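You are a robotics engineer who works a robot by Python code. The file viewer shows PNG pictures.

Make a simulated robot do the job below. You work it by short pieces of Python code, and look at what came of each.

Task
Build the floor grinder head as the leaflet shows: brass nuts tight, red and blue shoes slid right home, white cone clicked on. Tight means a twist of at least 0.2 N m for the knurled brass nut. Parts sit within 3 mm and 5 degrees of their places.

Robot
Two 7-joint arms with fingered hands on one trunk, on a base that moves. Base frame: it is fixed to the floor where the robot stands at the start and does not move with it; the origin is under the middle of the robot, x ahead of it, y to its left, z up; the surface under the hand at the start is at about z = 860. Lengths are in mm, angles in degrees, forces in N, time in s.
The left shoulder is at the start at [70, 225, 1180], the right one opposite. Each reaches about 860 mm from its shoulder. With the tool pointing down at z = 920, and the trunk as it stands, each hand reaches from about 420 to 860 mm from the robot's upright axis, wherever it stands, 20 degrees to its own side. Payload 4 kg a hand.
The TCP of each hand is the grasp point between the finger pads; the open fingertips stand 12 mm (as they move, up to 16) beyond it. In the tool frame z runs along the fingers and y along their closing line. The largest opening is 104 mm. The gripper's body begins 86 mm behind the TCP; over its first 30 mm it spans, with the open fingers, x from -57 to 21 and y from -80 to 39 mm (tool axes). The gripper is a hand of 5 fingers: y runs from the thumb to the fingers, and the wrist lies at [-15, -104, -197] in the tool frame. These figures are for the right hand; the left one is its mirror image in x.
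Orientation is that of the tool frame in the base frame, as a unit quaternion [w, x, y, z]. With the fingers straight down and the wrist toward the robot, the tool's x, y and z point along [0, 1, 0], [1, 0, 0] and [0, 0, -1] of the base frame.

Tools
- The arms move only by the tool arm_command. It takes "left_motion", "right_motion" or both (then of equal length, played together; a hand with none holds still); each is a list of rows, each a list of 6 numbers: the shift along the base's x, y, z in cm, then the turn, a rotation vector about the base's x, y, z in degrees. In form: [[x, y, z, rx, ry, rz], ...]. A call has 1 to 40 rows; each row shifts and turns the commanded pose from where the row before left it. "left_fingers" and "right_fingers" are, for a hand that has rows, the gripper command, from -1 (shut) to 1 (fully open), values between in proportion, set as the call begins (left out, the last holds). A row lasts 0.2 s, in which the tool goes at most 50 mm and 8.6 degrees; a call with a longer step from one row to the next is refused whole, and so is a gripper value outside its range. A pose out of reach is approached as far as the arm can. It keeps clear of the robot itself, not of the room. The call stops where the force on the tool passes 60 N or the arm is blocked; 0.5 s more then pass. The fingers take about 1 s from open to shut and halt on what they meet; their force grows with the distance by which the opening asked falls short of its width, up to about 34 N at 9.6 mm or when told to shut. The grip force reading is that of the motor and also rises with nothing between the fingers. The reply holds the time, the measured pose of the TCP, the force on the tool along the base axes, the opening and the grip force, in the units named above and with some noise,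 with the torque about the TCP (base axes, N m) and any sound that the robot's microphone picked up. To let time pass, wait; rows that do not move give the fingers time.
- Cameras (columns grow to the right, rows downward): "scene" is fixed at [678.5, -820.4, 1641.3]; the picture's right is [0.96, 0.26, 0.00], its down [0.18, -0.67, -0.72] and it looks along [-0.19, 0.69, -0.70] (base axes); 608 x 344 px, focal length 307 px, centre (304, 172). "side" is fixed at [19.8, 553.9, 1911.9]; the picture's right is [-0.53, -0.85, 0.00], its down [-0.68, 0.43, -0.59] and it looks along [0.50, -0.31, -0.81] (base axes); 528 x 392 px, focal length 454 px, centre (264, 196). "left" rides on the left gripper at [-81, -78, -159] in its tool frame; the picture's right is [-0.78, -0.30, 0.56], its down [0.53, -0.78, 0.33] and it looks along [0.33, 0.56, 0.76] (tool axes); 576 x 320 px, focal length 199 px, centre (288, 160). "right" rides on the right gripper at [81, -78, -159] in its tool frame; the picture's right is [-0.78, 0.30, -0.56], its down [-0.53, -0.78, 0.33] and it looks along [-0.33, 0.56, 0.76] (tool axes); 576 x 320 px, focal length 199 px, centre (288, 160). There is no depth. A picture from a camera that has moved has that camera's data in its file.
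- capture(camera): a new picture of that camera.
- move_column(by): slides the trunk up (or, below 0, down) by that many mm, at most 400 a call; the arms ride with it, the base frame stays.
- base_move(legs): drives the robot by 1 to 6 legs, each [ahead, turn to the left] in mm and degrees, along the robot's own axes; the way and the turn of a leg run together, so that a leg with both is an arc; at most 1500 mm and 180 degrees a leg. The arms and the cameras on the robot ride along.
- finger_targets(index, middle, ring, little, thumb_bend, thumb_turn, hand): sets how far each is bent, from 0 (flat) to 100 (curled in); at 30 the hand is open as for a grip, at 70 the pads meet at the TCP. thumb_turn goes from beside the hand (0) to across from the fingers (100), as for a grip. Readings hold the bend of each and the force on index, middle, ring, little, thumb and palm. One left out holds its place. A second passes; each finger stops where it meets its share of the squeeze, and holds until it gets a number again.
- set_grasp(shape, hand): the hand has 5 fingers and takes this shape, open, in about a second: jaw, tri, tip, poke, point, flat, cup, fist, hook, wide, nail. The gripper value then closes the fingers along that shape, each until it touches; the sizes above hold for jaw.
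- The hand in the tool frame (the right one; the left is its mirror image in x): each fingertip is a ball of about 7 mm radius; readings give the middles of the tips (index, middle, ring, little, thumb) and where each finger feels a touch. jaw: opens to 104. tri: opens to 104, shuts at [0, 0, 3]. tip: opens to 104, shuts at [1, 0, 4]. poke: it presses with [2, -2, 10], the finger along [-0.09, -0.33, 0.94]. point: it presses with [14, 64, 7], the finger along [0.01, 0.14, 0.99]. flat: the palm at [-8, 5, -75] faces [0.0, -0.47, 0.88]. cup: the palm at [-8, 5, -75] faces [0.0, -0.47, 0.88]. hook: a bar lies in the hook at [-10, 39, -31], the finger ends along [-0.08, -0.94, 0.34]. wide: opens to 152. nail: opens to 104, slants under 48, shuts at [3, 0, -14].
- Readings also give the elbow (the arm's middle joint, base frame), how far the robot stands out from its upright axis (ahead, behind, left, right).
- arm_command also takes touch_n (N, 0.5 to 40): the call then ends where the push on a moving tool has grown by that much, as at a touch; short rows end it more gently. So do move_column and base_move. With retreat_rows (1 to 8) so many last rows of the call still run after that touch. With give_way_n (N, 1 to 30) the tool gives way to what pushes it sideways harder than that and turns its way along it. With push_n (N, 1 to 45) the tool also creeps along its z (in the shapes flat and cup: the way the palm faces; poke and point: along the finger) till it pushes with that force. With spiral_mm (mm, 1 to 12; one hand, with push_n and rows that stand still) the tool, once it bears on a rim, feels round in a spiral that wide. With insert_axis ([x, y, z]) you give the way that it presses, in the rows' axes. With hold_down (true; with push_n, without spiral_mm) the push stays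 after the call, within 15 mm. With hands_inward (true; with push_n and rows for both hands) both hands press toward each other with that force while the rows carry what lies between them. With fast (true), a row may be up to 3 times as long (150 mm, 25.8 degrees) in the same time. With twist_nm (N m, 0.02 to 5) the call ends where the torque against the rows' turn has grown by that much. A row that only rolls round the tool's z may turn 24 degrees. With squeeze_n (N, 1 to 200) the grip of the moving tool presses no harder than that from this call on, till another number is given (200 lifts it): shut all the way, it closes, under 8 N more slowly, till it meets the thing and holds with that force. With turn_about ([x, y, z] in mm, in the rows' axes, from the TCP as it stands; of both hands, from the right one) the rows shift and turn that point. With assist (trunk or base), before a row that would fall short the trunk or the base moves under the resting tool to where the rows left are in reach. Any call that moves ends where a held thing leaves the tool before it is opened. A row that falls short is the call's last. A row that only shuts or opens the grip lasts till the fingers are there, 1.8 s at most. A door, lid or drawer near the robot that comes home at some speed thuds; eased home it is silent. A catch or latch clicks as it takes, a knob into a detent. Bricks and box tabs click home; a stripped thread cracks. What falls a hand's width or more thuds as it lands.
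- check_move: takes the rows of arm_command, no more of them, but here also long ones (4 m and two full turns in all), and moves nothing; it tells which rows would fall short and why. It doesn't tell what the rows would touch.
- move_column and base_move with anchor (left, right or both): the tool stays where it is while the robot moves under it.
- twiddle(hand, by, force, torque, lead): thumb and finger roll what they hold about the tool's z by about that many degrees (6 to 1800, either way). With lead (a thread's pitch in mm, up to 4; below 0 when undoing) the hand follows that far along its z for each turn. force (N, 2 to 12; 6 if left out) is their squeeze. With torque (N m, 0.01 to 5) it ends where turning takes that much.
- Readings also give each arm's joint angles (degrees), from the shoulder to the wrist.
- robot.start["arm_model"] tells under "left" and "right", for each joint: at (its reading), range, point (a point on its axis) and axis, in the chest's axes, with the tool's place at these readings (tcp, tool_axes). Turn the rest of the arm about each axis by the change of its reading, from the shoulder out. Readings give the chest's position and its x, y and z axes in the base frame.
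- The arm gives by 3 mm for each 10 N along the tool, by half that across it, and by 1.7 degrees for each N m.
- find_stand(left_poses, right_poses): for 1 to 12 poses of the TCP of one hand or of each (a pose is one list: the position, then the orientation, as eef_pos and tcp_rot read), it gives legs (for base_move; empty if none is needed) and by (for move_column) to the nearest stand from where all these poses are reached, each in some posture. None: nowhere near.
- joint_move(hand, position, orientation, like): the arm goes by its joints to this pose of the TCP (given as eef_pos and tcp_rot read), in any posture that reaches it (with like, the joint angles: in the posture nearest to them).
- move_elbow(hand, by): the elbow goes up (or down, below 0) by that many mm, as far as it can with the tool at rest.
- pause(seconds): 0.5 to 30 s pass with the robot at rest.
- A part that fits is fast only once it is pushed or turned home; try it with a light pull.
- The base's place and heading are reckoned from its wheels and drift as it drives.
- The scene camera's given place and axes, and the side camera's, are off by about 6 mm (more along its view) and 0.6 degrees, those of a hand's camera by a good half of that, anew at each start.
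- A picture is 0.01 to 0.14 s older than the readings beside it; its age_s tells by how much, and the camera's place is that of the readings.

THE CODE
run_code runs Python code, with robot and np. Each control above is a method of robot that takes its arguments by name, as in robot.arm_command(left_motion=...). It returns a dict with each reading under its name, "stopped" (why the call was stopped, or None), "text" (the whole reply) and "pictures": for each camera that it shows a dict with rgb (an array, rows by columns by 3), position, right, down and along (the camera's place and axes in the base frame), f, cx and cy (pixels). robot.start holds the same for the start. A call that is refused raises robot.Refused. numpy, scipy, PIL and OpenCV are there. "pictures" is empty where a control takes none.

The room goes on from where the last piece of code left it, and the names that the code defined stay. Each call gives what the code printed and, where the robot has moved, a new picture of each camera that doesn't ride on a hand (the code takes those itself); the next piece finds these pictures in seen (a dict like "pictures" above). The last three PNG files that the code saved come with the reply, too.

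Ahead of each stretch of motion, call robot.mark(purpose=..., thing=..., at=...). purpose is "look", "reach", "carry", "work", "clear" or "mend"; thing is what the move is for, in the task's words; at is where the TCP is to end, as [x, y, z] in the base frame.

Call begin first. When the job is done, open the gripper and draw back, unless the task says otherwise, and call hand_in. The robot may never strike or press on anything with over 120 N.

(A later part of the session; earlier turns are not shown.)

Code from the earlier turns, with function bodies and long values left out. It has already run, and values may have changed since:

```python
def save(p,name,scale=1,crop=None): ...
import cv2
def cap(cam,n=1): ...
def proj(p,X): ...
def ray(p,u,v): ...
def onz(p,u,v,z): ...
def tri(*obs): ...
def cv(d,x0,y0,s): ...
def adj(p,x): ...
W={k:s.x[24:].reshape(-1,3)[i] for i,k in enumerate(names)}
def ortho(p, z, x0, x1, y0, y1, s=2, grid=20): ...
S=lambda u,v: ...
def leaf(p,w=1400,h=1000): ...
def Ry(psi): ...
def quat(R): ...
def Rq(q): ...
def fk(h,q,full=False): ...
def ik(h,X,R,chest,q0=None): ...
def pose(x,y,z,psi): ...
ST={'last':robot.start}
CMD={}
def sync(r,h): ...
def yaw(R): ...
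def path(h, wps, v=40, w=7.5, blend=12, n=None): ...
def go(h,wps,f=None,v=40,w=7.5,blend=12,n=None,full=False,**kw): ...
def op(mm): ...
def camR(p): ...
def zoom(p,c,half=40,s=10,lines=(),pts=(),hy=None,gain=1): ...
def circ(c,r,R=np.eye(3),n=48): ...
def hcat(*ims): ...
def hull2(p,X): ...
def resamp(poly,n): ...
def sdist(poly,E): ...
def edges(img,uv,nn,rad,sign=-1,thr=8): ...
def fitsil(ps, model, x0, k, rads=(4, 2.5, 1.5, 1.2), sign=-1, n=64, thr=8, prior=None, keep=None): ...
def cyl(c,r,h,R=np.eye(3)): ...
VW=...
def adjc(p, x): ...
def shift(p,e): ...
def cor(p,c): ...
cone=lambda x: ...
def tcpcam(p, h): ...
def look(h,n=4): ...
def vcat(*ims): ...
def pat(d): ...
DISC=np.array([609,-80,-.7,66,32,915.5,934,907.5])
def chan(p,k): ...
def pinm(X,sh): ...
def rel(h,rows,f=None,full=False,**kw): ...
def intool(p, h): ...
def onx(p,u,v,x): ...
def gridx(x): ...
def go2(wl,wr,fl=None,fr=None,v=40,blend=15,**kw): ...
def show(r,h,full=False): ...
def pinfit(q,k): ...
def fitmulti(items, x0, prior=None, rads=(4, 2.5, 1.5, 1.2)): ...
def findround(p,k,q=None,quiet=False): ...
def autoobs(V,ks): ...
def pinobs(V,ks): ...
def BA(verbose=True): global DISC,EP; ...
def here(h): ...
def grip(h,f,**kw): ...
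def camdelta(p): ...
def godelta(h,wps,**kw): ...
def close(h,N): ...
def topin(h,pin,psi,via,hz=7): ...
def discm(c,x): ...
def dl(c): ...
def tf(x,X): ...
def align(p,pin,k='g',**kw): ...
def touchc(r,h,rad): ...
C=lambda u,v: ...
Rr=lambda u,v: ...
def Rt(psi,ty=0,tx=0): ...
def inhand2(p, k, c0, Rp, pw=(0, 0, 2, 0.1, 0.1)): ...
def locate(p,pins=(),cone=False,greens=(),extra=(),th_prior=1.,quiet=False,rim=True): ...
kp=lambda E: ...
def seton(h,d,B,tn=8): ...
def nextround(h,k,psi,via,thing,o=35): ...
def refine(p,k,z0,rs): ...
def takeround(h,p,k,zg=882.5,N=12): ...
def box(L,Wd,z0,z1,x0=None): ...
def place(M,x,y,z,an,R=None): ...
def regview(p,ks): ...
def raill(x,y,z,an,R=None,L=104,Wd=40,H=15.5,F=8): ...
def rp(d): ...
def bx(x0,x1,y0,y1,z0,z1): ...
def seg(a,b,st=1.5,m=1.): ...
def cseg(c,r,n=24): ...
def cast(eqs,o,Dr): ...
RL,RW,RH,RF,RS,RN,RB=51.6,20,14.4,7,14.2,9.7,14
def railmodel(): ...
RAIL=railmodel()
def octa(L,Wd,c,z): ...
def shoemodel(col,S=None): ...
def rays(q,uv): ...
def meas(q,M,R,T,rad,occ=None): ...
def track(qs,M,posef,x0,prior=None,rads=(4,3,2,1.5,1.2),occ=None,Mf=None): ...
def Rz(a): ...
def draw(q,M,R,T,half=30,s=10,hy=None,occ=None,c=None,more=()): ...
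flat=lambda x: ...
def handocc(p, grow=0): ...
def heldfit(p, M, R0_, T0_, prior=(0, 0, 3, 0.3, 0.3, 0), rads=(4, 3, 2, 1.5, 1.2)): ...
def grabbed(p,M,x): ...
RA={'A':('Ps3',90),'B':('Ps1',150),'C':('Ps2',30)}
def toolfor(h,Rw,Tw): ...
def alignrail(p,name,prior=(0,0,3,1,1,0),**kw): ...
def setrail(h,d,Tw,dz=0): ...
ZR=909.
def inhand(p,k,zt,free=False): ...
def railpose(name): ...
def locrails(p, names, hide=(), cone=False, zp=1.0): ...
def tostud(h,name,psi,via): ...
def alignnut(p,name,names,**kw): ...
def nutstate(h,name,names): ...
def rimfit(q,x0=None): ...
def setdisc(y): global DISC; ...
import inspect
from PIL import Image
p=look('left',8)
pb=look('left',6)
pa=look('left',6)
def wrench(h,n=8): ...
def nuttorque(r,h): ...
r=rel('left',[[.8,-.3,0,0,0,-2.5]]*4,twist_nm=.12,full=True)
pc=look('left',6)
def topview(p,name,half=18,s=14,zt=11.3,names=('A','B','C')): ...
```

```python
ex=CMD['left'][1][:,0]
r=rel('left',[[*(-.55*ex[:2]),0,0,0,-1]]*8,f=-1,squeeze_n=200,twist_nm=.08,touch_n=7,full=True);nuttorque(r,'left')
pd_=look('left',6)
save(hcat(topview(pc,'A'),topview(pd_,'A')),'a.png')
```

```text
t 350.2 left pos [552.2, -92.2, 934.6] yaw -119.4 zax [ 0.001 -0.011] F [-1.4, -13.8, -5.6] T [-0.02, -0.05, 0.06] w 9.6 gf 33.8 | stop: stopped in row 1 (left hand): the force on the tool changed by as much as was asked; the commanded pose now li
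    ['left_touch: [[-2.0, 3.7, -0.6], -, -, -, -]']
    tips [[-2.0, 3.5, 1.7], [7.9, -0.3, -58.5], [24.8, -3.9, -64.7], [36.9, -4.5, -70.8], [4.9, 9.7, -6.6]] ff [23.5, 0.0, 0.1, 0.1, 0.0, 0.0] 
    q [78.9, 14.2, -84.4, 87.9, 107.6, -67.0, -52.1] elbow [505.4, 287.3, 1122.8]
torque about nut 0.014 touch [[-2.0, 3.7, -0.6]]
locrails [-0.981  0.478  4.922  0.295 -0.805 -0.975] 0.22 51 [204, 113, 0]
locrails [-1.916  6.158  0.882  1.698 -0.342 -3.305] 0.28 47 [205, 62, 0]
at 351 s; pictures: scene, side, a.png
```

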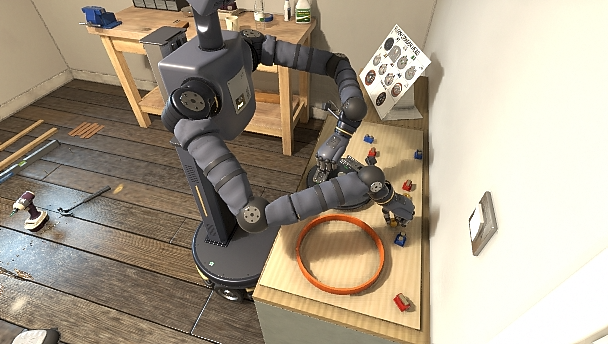

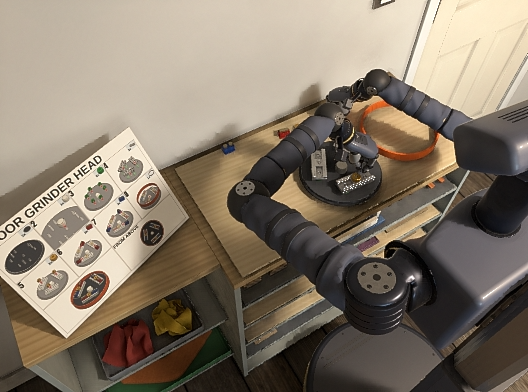

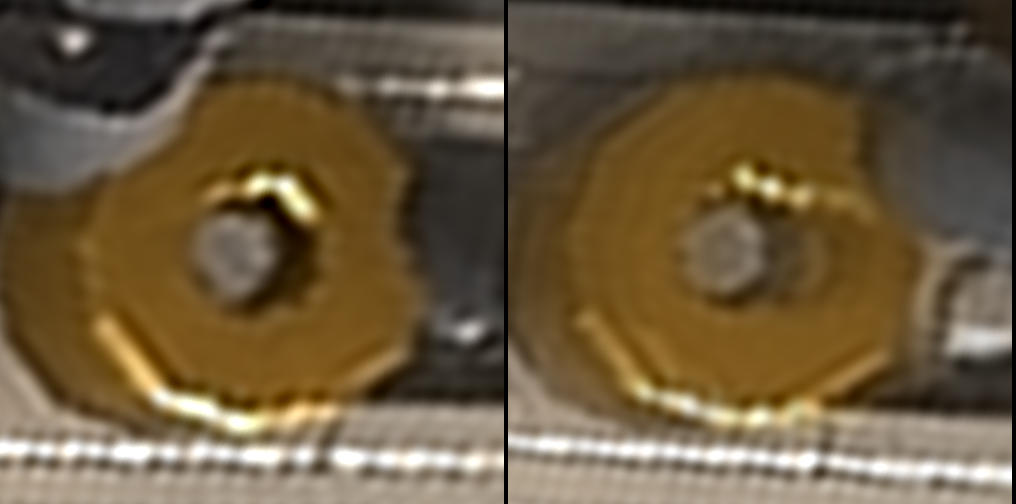

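```python
print(ST['last']['text'][-420:])
p=look('left',6);pS=cap('scene',3);pD=cap('side',3)
print(rimfit(dict(VW[0]['q'],rgb=pS['rgb'])),rimfit(dict(VW[1]['q'],rgb=pD['rgb'])))
Image.fromarray(p['rgb']).resize((1152,640),Image.BICUBIC).save('a.png')
save(hcat(zoom(cor(pS,'scene'),np.array([620,-83,900.]),60,6),zoom(cor(pD,'side'),np.array([620,-83,900.]),60,6,lines=dl(DISC))),'b.png')
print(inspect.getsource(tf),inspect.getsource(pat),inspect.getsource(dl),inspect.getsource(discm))
```

```text
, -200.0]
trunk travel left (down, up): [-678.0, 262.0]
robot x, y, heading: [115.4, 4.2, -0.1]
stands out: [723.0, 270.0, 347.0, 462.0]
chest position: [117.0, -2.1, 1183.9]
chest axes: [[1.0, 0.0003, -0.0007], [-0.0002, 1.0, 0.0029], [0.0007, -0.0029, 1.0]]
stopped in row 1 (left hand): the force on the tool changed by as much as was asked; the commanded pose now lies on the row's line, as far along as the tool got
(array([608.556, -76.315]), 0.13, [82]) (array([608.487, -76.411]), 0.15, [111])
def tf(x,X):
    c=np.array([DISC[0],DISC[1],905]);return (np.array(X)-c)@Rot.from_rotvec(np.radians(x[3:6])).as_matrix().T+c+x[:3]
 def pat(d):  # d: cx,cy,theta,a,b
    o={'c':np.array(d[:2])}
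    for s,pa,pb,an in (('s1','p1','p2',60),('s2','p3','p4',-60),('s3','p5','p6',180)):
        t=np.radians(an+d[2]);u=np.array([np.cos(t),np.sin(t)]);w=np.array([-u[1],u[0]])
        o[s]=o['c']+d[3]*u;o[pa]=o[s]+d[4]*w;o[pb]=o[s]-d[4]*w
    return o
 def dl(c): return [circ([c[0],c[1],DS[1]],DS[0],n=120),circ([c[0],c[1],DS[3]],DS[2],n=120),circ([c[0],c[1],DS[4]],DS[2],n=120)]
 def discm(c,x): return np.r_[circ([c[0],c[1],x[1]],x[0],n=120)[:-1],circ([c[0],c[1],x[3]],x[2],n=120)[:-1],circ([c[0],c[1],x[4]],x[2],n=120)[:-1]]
at 351 s; pictures: a.png, b.png
```

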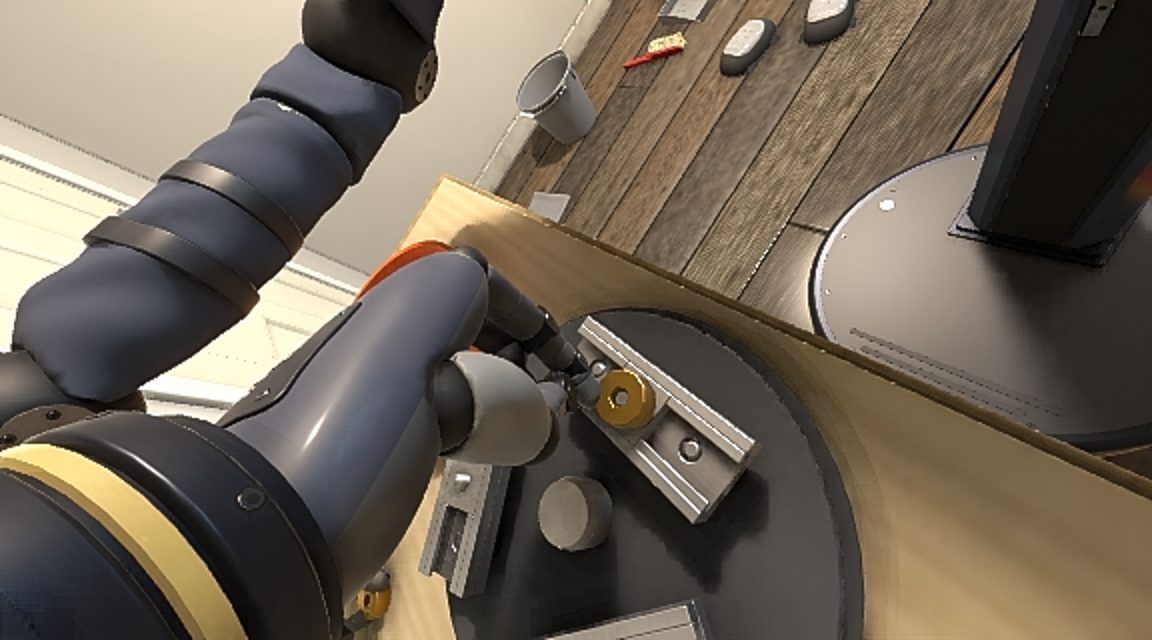

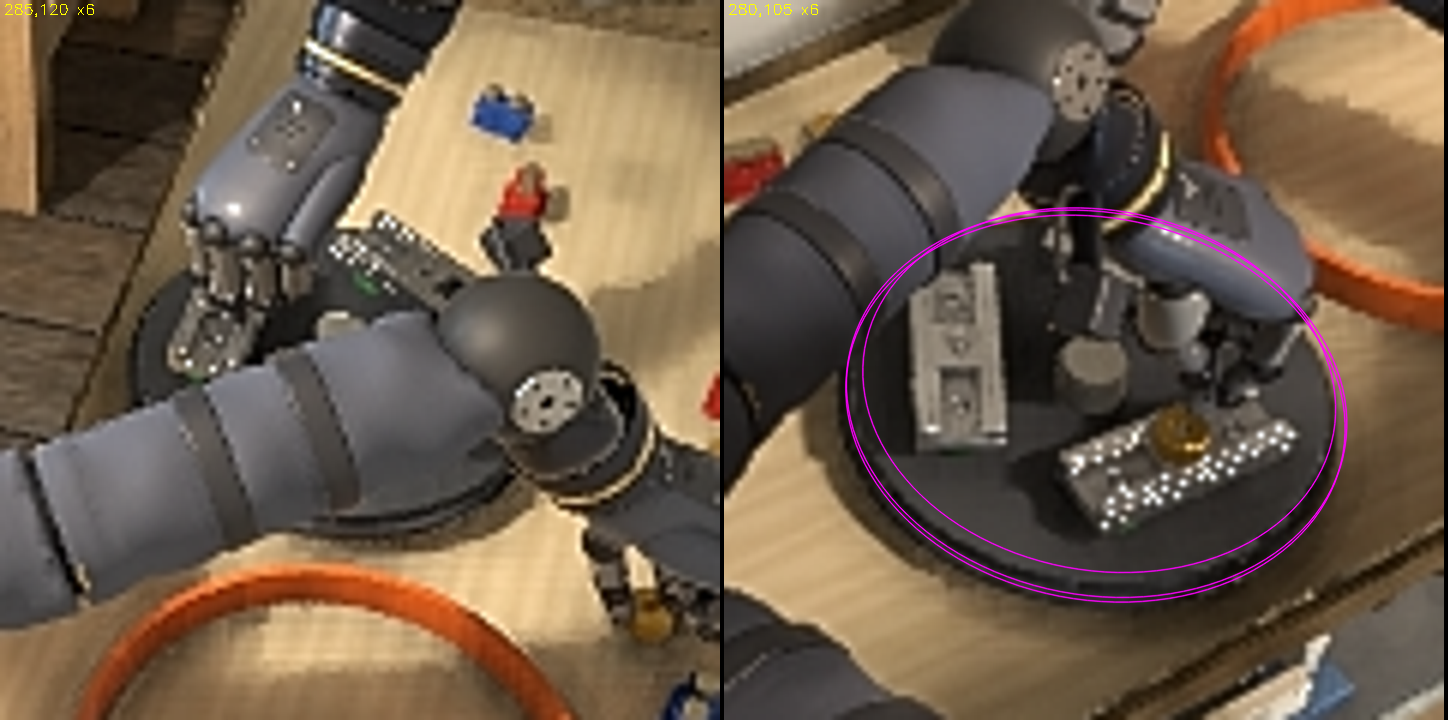

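```python
def nutfit(p,name,names,zp=1.,show_=None):
    h=p['h'];y,q,RP,occ=locrails(p,names,hide=[cyl([*W[RA[name][0]][:2],942],12.5,19)],zp=zp);S=tf(y,np.r_[W[RA[name][0]][:2],ZR+RH])
    oc=handocc(p);th=proj(intool(p,h),p['r'][h+'_fingertips'][4])[0];kp=lambda E:np.linalg.norm(E-th,axis=1)>13;best=None
    for g0 in(0,4,8):
        x,e,n=fitmulti([(q,lambda x:cyl(S+[x[1],x[2],x[0]+11],12.4,11),'brass',-1,64,kp)],[g0,0,0],prior=[0,10,10],rads=(4,2.5,1.5,1.2))
        if best is None or n[0]/(e+.2)>best[2][0]/(best[1]+.2): best=(x,e,n)
    x=best[0];T,R=tcpcam(p,h);print('gap',round(x[0],2),best[1:],'nut top in tool',R.T@(S+[0,0,x[0]+11]-T));return y,q,S,x[0]
for pp in (pb,pa,pc): nutfit(pp,'A',['A','B','C'])
D_old=DISC.copy();setdisc([-1.2,6.6,-3.5])
for i in range(2):
    y,q,RP,occ=locrails(p,['A','B','C'],hide=[cyl([*W['Ps3'][:2],942],12.5,19)],cone=True);setdisc([0,0,y[5]])
print(DISC);y,q,S,g=nutfit(p,'A',['A','B','C'])
save(draw(q,RAIL,*RP['A'],110,5,90,occ=occ,c=(300,225),more=[circ(S+[0,0,11],12.4),circ(S,12.4)]),'a.png')
qD=dict(VW[1]['q'],rgb=pD['rgb'])
def pf(x,nm):
    R,T=railpose(nm);return Rz(x[2])@R,tf([x[0],x[1],0,0,0,x[2]],T)
print([track([qD],RAIL,lambda x:pf(x,nm),[0,0,0],prior=[3,3,0]) for nm in 'AB'])
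```

```text
locrails [-0.157  1.726  1.433 -0.008  0.014 -0.513] 0.27 53 [180, 55, 6]
gap 0.06 (0.37, [46]) nut top in tool [-2.39   1.42  -0.553]
locrails [-0.273  0.119 -0.768 -0.498  0.095 -0.705] 0.26 57 [203, 116, 0]
gap 1.11 (0.38, [43]) nut top in tool [-7.464  2.839 -0.862]
locrails [-0.981  0.478  4.922  0.295 -0.805 -0.975] 0.22 51 [204, 113, 0]
gap 0.27 (0.41, [43]) nut top in tool [-10.262   3.844  -1.616]
locrails [-0.786  1.132  1.051  0.086 -0.297 -0.317] 0.23 48 [228, 53, 0]
locrails [-0.786  1.132  1.061  0.087 -0.303 -0.002] 0.23 48 [229, 53, 0]
[608.488 -76.483  -4.139  66.06   31.996 915.363 932.286 907.517]
locrails [-0.785  1.129  1.058  0.086 -0.303 -0.002] 0.23 48 [229, 53, 0]
gap 0.33 (0.6, [60]) nut top in tool [-16.683 -10.285  -1.228]
[(array([-0.029, -3.793, -0.953]), 0.32, [273]), (array([ 0.146, -0.071,  0.456]), 0.26, [309])]
at 351 s; pictures: a.png
```

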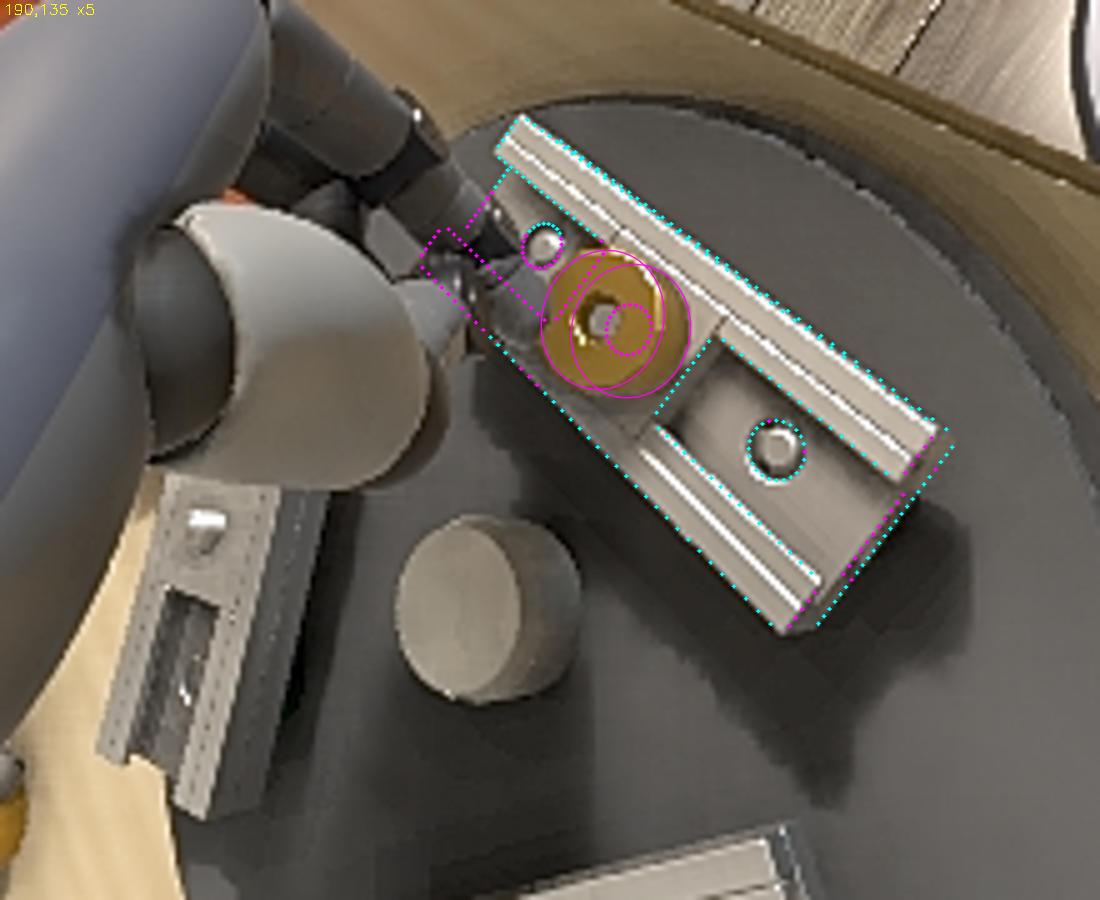

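```python
print(tcpcam(p,'left')[0],W['Ps3'])
robot.mark(purpose='mend',thing='brass nut',at=[544.,-72.,935.])
r=rel('left',[[.5,-1,5],[.5,-1,6],[0,0,4]])
r=go('left',[((544.5,-73,950),-86),((544.5,-72.5,941),None)],f=op(37),v=12,blend=2,squeeze_n=12)
p=look('left');y,q,S,g=nutfit(p,'A',['A','B','C']);print(camdelta(p))
save(zoom(q,S+[0,0,10],40,10,lines=[circ(S,12.4),circ(S+[0,0,11],12.4)],gain=1.3),'b.png')
```

```text
[551.173 -87.791 934.404] [542.601 -71.715 932.286]
t 352.1 left pos [553.8, -87.2, 951.0] yaw -119.5 zax [ 0.001 -0.002] F [0.6, 0.2, -0.1] T [-0.01, -0.03, 0.02] w 0.4 gf 0.1 | stop: 
t 353.9 left pos [544.2, -71.5, 940.2] yaw -86.3 zax [-0.002 -0.   ] F [-0.1, 0.1, -0.5] T [0.01, 0.01, -0.01] w 37.2 gf 0.1 | stop: 
locrails [-1.494  0.379 -0.848 -0.396  0.059  0.157] 0.27 61 [174, 71, 2]
gap 1.27 (0.37, [56]) nut top in tool [-1.928  0.581  4.857]
[ 1.174 -0.812  0.495]
at 354 s; pictures: scene, side, b.png
```

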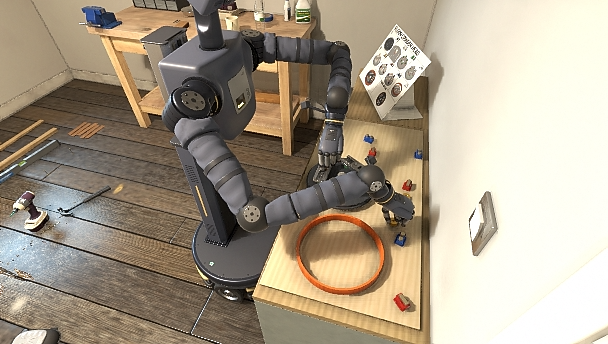

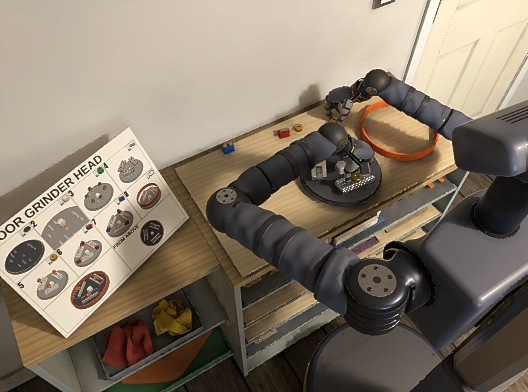

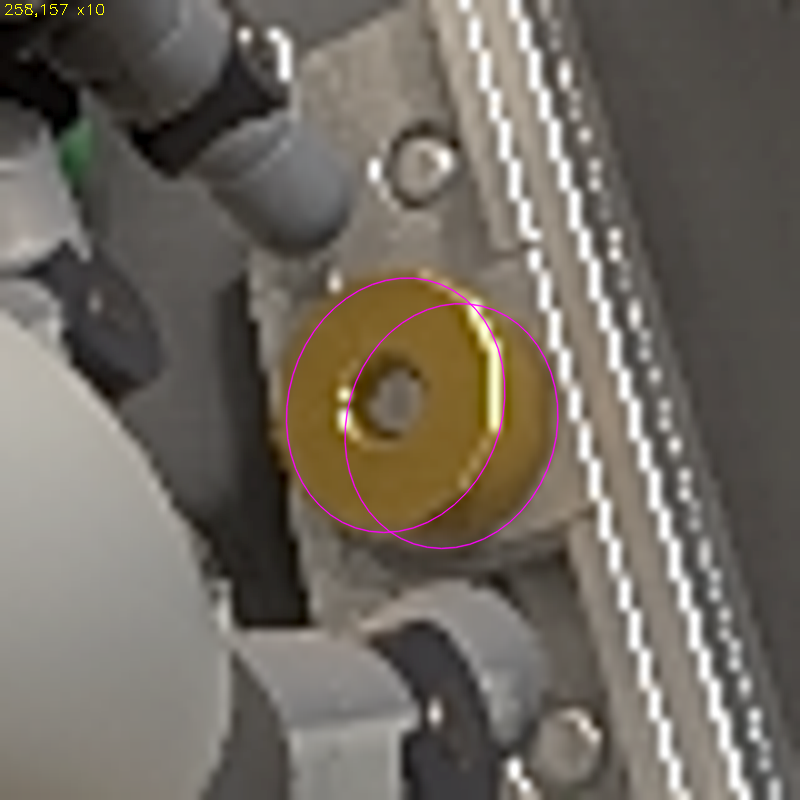

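```python
robot.mark(purpose='work',thing='brass nut',at=[544.,-72.,934.7])
r=godelta('left',[((-1,-1,-6.3),None)],v=4,touch_n=6)
p0=look('left',6)
r=robot.twiddle(hand='left',by=60,force=10,torque=.27);ST['last']=r;sync(r,'left');show(r,'left',True);print(r['text'][-500:])
p1=look('left',6)
save(hcat(topview(p0,'A'),topview(p1,'A')),'a.png')
```

```text
t 354.8 left pos [543.1, -73.4, 936.0] yaw -86.4 zax [-0.002 -0.002] F [0.4, 0.3, 3.8] T [-0.06, -0.03, -0.02] w 37.2 gf 0.0 | stop: 
t 374.3 left pos [543.0, -70.5, 934.8] yaw -85.4 zax [ 0.002 -0.002] F [-3.8, 0.1, -0.5] T [0.0, 0.07, -0.13] w 42.5 gf 0.0 | stop: the twist at the wrist rose to the torque asked for
    ['left_touch: [[3.1, 29.5, 11.0], -, -, -, -]', 'fingers rolled: 32.0', 'strokes: 2']
    tips [[-1.0, 26.9, 3.9], [9.2, -4.4, -47.1], [24.6, -6.4, -55.4], [36.9, -8.1, -62.1], [0.7, -28.5, 2.3]] ff [4.7, 0.0, 0.1, 0.0, 0.0, 0.1] 
    q [81.6, 23.6, -89.6, 106.9, 83.3, -52.2, -2.7] elbow [492.5, 339.2, 1138.5]
right_touch: [[1.2, 10.6, 3.7], -, -, -, [3.4, -12.9, 3.4]]
right_joint angles: [52.6, 30.3, -44.7, 78.7, 43.2, -68.5, 16.7]
right_elbow: [426.5, -378.0, 1015.9]
trunk travel left (down, up): [-678.0, 262.0]
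robot x, y, heading: [115.5, 4.2, 0.0]
stands out: [722.0, 270.0, 396.0, 461.0]
chest position: [116.4, 1.5, 1182.3]
chest axes: [[1.0, 0.001, 0.0005], [-0.001, 1.0, 0.0002], [-0.0005, -0.0002, 1.0]]
fingers rolled: 32.0
strokes: 2
stopped: the twist at the wrist rose to the torque asked for
locrails [-0.539  1.474  0.065 -0.556 -0.056  0.018] 0.26 54 [153, 60, 5]
locrails [-0.926 -0.534  0.292 -0.868 -0.012 -0.523] 0.32 58 [156, 61, 7]
at 374 s; pictures: scene, side, a.png
```

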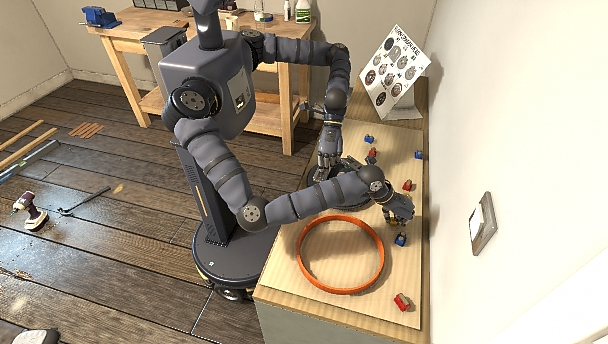

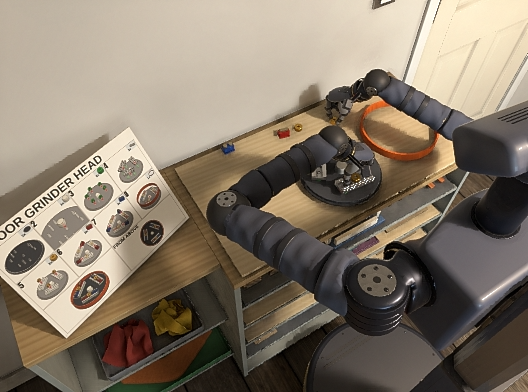

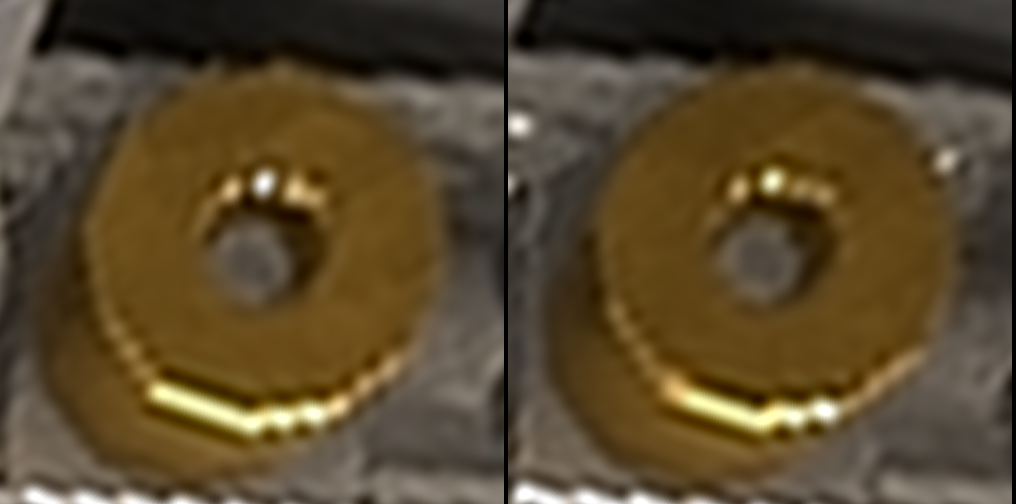

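```python
robot.mark(purpose='clear',thing='brass nut',at=[745.,40.,990.])
X=here('left')
r=go('left',[((X[0],X[1],972),None),((745,40,990),-22)],blend=10,f=op(36))
sync(r,'right')
pS=cap('scene',3);pD=cap('side',3)
a,b=rimfit(dict(VW[0]['q'],rgb=pS['rgb'])),rimfit(dict(VW[1]['q'],rgb=pD['rgb']));print(a,b)
setdisc([*((a[0]+b[0])/2-DISC[:2]),-.3]);print(DISC,W['Ps2'])
p=tostud('right','C',26,[])
d,B=alignnut(p,'C',['A','B','C']);print(camdelta(p))
```

```text
t 376.9 left pos [748.5, 39.5, 989.2] yaw -21.6 zax [ 0.006 -0.001] F [-0.4, 0.3, 0.1] T [0.0, 0.03, 0.05] w 35.3 gf 0.0 | stop: 
(array([608.486, -75.714]), 0.15, [105]) (array([608.964, -76.134]), 0.15, [148])
[608.725 -75.924  -4.439  66.06   31.996 915.363 932.286 907.517] [ 637.228 -135.518  932.286]
t 379.1 right pos [638.1, -135.4, 947.3] yaw 26.0 zax [-0.003 -0.005] F [-0.7, -0.1, -0.4] T [-0.01, 0.01, 0.01] w 10.5 gf 10.1 | stop: 
held [ 0.225 -2.237  1.304  0.005 -0.001] 0.35 [35] tilt [9.434 0.865] touch mid [ 0.45 -1.6   3.05]
locrails [-0.27   0.335  0.518 -0.217 -0.025 -0.114] 0.38 86 [257, 268, 186]
bottom [ 636.796 -134.117  935.03 ] to stud top [ 0.032 -1.02  -1.988]
[-0.815 -2.113 -0.029]
at 379 s; pictures: scene, side, a.png
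```

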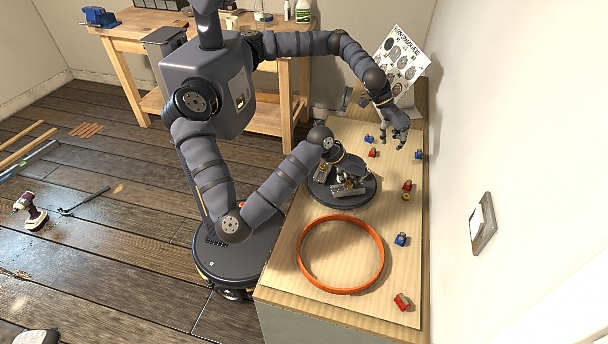

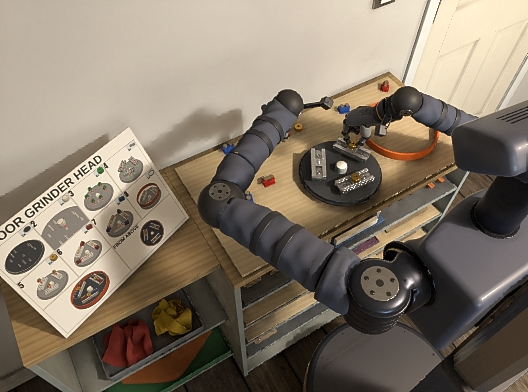

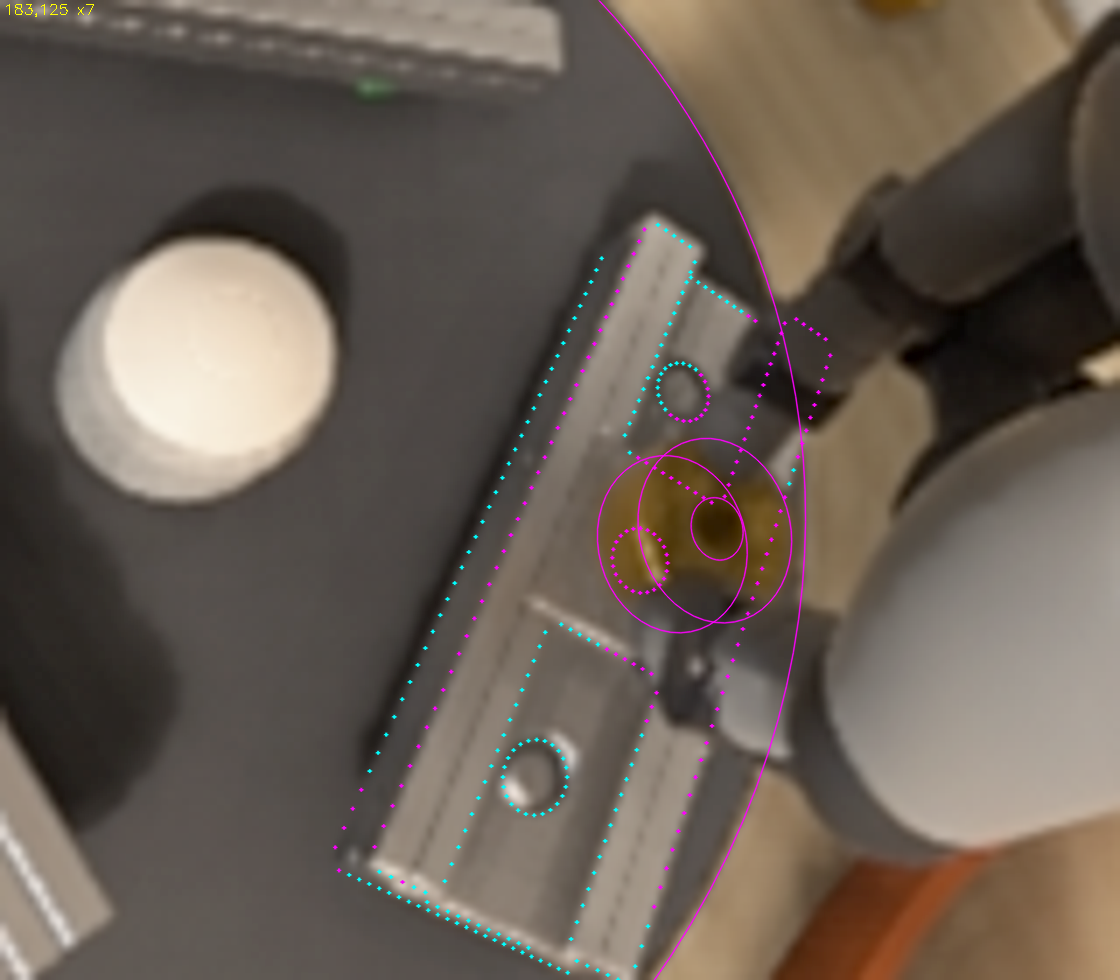

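```python
X=here('right');print(X)
r=godelta('right',[((d[0],d[1]-.3,-1.5),None),((d[0],d[1]-.3,-10),None)],v=1.6,blend=0,touch_n=4,full=True)
p=look('right');d,B=alignnut(p,'C',['A','B','C'])
```

```text
[ 638.881 -134.501  949.405]
t 380.9 right pos [638.1, -136.5, 944.3] yaw 26.1 zax [-0.002 -0.003] F [-0.8, -0.3, 1.1] T [0.01, -0.02, 0.0] w 11.6 gf 9.8 | stop: stopped in row 7 (right hand): the force on the tool changed by as much as was asked; the commanded pose now l
    ['right_touch: [[1.0, 10.0, 3.9], -, -, -, [0.8, -14.5, 3.6]]']
    tips [[1.3, 10.7, 3.7], [-9.0, -2.7, -58.2], [-24.6, -5.5, -65.5], [-36.8, -6.1, -69.7], [0.7, -15.3, 4.1]] ff [9.7, 0.0, 0.0, 0.1, 10.1, 0.1] 
    q [45.8, 39.3, -42.7, 117.2, 46.5, -84.4, 28.1] elbow [387.5, -423.3, 1010.1]
held [ 0.57  -2.853  1.293  0.004 -0.002] 0.21 [34] tilt [5.251 1.101] touch mid [ 0.9  -2.25  3.75]
locrails [-0.723  0.691  1.182 -0.366  0.055 -0.143] 0.37 86 [256, 268, 184]
bottom [ 635.578 -134.818  932.617] to stud top [0.804 0.095 1.204]
at 381 s; pictures: scene, side, a.png
```

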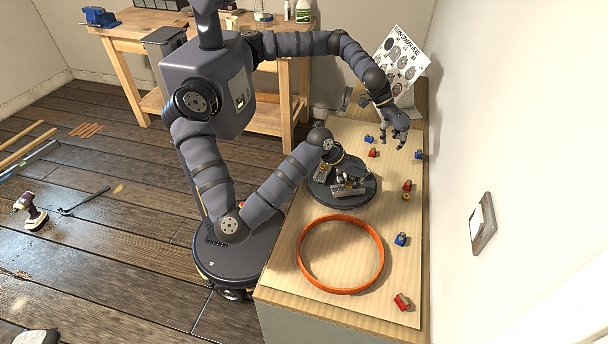

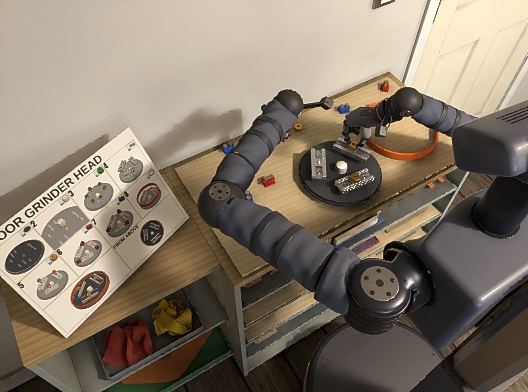

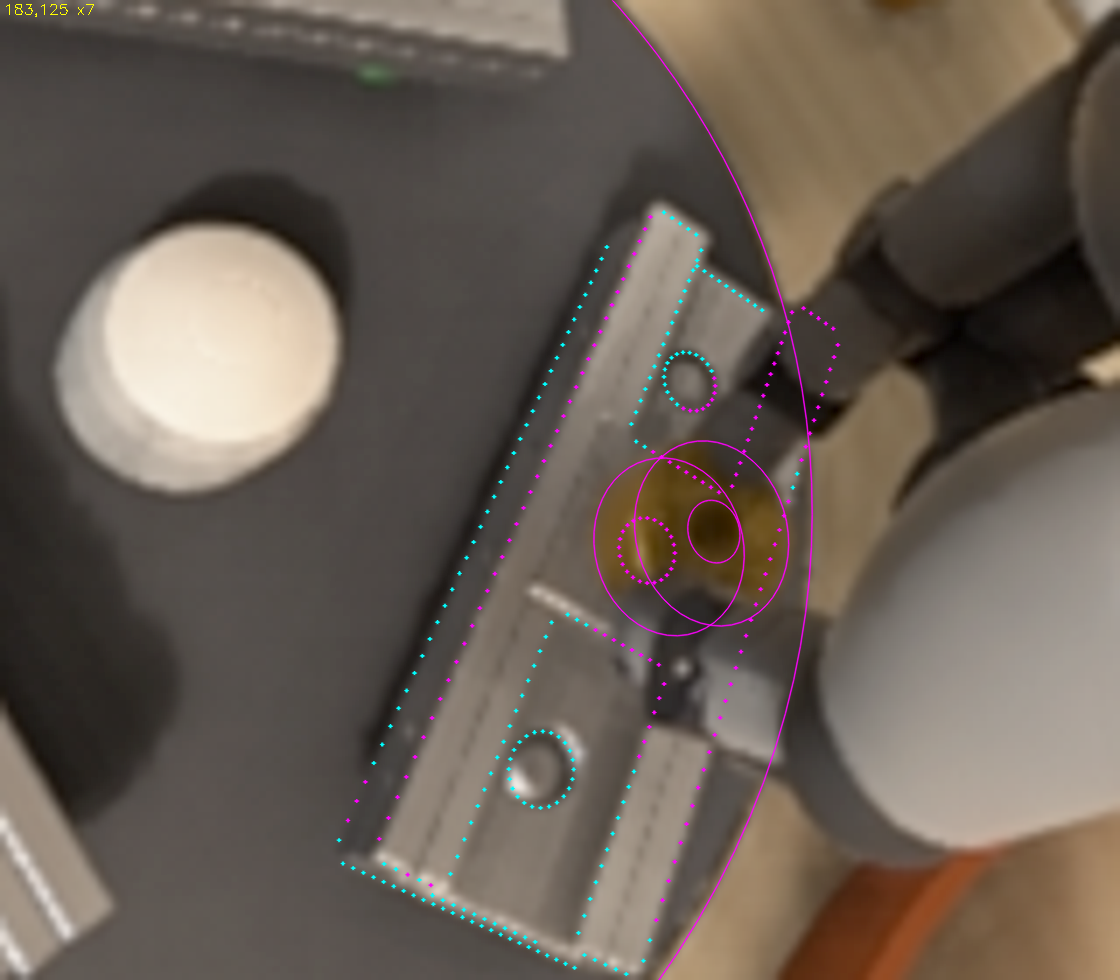

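```python
r=rel('right',[[.2,0,-.8]]*5,touch_n=4.5,full=True)
p=look('right');d,B=alignnut(p,'C',['A','B','C'])
```

```text
t 382.6 right pos [638.0, -135.4, 944.2] yaw 26.1 zax [-0.002 -0.003] F [-1.7, -1.5, 1.1] T [-0.01, -0.01, 0.04] w 12.3 gf 10.0 | stop: stopped in row 5 (right hand): the force on the tool changed by as much as was asked; the commanded pose now l
    ['right_touch: [[1.3, 8.7, 3.5], -, -, -, [1.4, -15.2, 3.3]]']
    tips [[1.3, 10.7, 3.7], [-9.0, -2.7, -58.2], [-24.6, -5.5, -65.5], [-36.8, -6.1, -69.7], [0.8, -16.9, 2.8]] ff [8.5, 0.1, 0.0, 0.0, 11.2, 0.0] 
    q [45.9, 39.1, -42.7, 117.0, 46.5, -84.5, 28.0] elbow [386.1, -422.1, 1012.1]
held [ 0.478 -3.105  1.294  0.002 -0.001] 0.17 [36] tilt [2.988 1.842] touch mid [ 1.35 -3.25  3.4 ]
locrails [-0.485  0.839 -0.069 -0.179 -0.029  0.018] 0.37 86 [255, 268, 187]
bottom [ 636.389 -134.46   931.062] to stud top [ 0.358 -0.124  1.355]
at 383 s; pictures: scene, side, a.png
```

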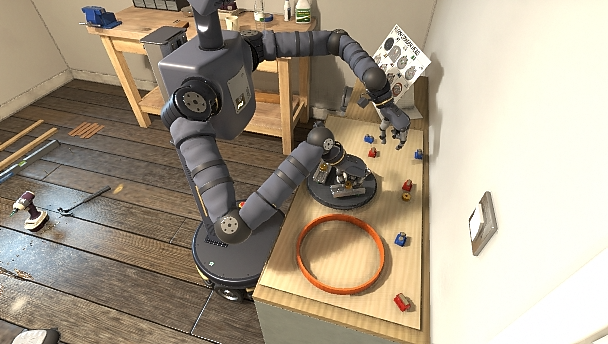

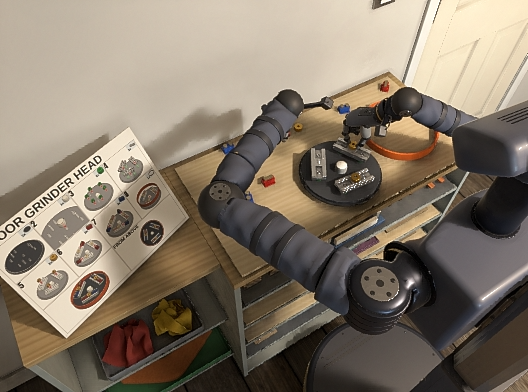

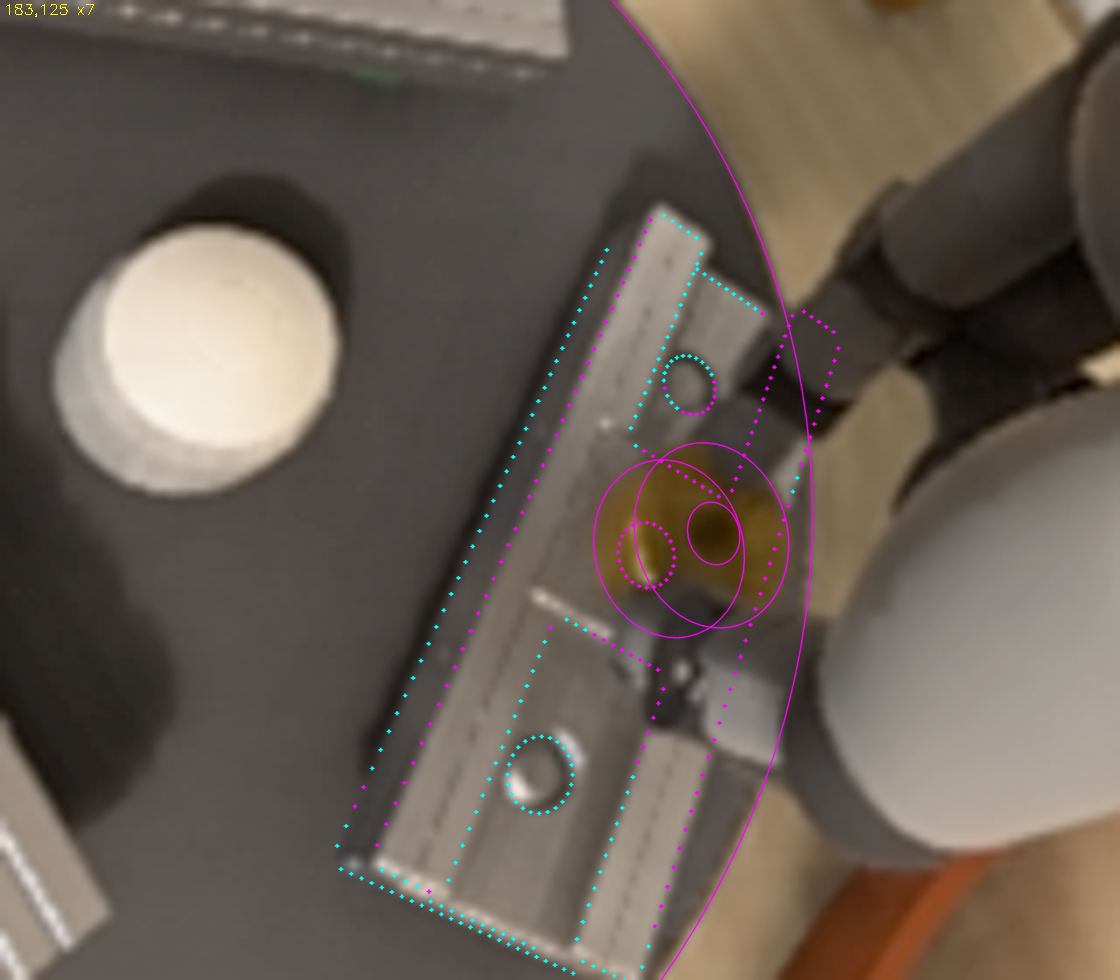

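```python
robot.mark(purpose='work',thing='brass nut',at=[638.,-135.,936.])
def tw(h,**k):
    r=robot.twiddle(hand=h,**k);ST['last']=r;sync(r,h);show(r,h,True);return r
r=tw('right',by=720,lead=1.5,torque=.12)
p=look('right');y,q,S,g=nutfit(p,'C',['A','B','C'])
save(zoom(q,S+[0,0,10],40,10,lines=[circ(S+[0,0,g],12.4),circ(S+[0,0,g+11],12.4)],gain=1.4),'b.png')
```

```text
t 420.5 right pos [638.5, -136.2, 941.7] yaw 26.1 zax [-0.004 -0.002] F [-1.7, -0.1, 0.0] T [0.01, -0.02, 0.0] w 20.0 gf 0.2 | stop: 
    ['right_touch: [-, -, -, -, [-5.1, -15.0, 2.8]]', 'fingers rolled: 727.0', 'strokes: 19']
    tips [[7.9, 15.6, 3.7], [-8.6, -3.2, -50.9], [-24.4, -5.3, -58.9], [-37.3, -8.1, -65.3], [-8.3, -21.0, 3.0]] ff [0.2, 0.1, 0.0, 0.0, 1.0, 0.0] 
    q [45.5, 39.1, -42.9, 116.9, 46.1, -84.1, 28.0] elbow [386.0, -422.7, 1010.6]
locrails [ 0.042  0.382  0.079 -0.335  0.    -0.126] 0.34 86 [259, 269, 161]
gap 4.41 (0.18, [47]) nut top in tool [-0.258 -3.377  0.741]
at 421 s; pictures: scene, side, b.png
```

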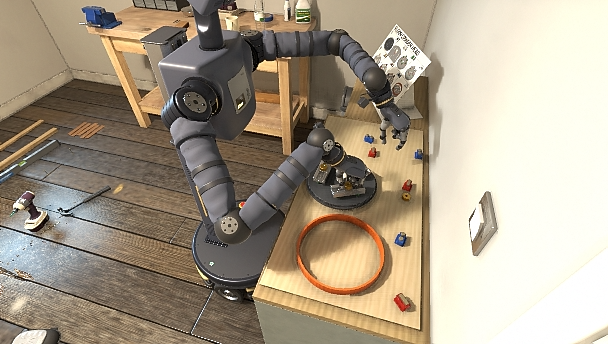

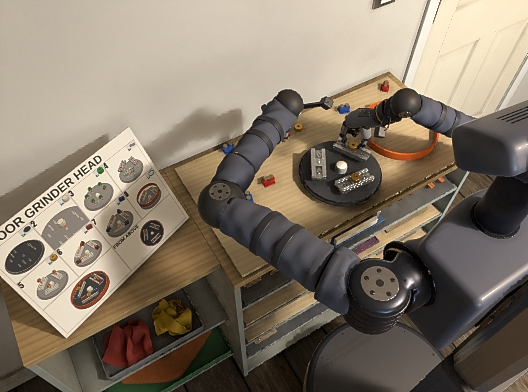

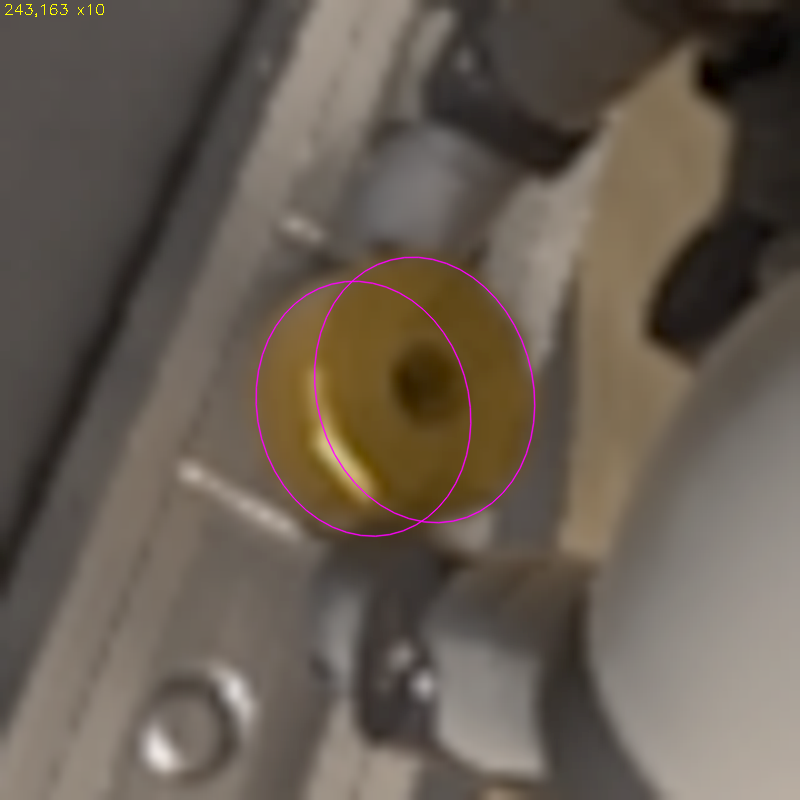

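```python
r=tw('right',by=1140,lead=1.5,torque=.12)
p=look('right');y,q,S,g=nutfit(p,'C',['A','B','C']);print(camdelta(p))
save(hcat(zoom(q,S+[0,0,10],36,7,lines=[circ(S+[0,0,g],12.4),circ(S+[0,0,g+11],12.4)],gain=1.4),topview(p,'C')),'b.png')
```

```text
t 500.9 right pos [640.1, -134.3, 937.2] yaw 128.9 zax [-0.006 -0.002] F [-0.4, -0.5, -0.4] T [0.04, 0.02, 0.01] w 72.4 gf 0.0 | stop: the twist at the wrist rose to the torque asked for
    ['right_mean force: [0.41, -0.02, 0.03]', 'fingers rolled: 843.0', 'strokes: 22']
    tips [[0.4, 44.2, 4.6], [-8.7, -3.6, -47.2], [-25.1, -6.5, -55.7], [-35.8, -7.7, -62.0], [0.1, -45.0, 2.7]] ff [0.0, 0.0, 0.0, 0.1, 0.1, 0.0] 
    q [73.8, 32.6, -71.0, 74.5, 111.5, -94.9, -86.2] elbow [467.1, -383.0, 1107.4]
locrails [-0.317  0.728 -0.259  0.231 -0.634 -0.737] 0.32 57 [243, 15, 160]
gap 2.07 (0.27, [64]) nut top in tool [4.475 1.104 0.053]
[-0.016 -1.022  0.895]
locrails [-0.317  0.728 -0.259  0.231 -0.634 -0.737] 0.32 57 [243, 15, 160]
at 501 s; pictures: scene, side, b.png
```

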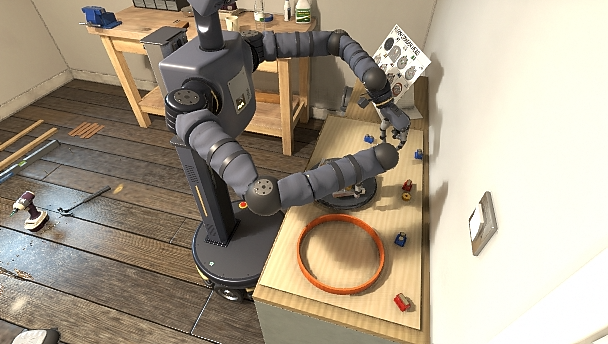

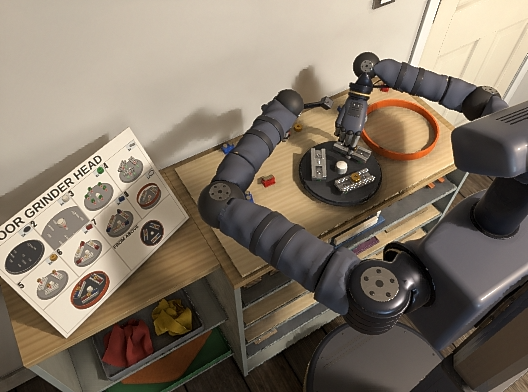

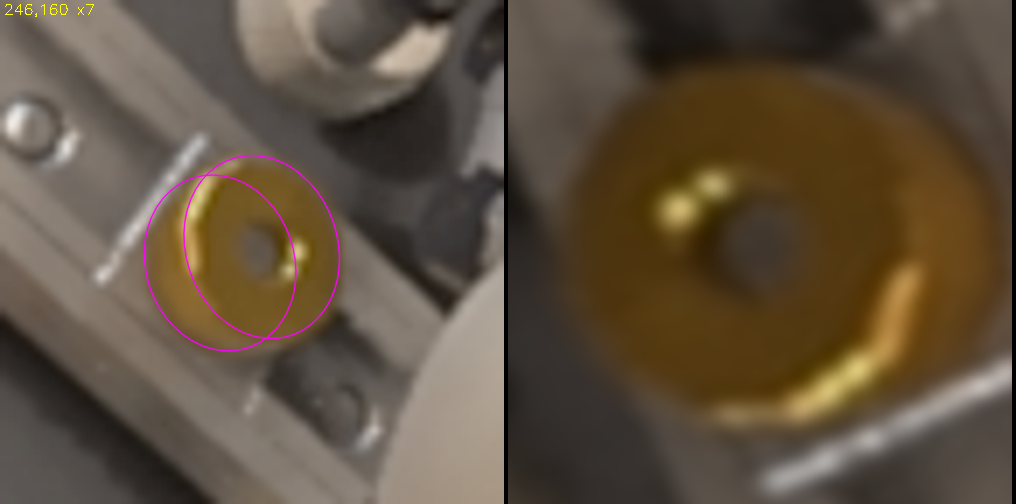

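```python
setdisc([0,0,-.3])
Xn=np.r_[S[:2],0]-Ry(36)@[2,-1.5,0]+np.r_[camdelta(p)[:2]/2,0]
robot.mark(purpose='reach',thing='brass nut',at=[float(Xn[0]),float(Xn[1]),936.3])
X=here('right')
r=go('right',[((X[0],X[1],944),120),((Xn[0],Xn[1],944),40),((Xn[0],Xn[1],941),36)],f=op(38),v=14,blend=2)
p=look('right');y,q,S,g=nutfit(p,'C',['A','B','C']);print(camdelta(p))
save(hcat(zoom(q,S+[0,0,10],36,7,lines=[circ(S+[0,0,g],12.4),circ(S+[0,0,g+11],12.4)],gain=1.4),topview(p,'C')),'b.png')
```

```text
t 504.1 right pos [637.9, -135.8, 941.0] yaw 35.9 zax [0.002 0.004] F [-0.1, 0.5, 1.0] T [-0.03, -0.01, 0.02] w 38.8 gf 0.0 | stop: 
locrails [ 0.193  1.942  0.499 -0.216  0.156 -0.37 ] 0.37 82 [245, 255, 152]
gap 0.99 (0.18, [55]) nut top in tool [ 0.367 -1.3    5.588]
[-0.132 -2.412 -0.629]
locrails [ 0.193  1.942  0.499 -0.216  0.156 -0.37 ] 0.37 82 [245, 255, 152]
at 504 s; pictures: scene, side, b.png
```

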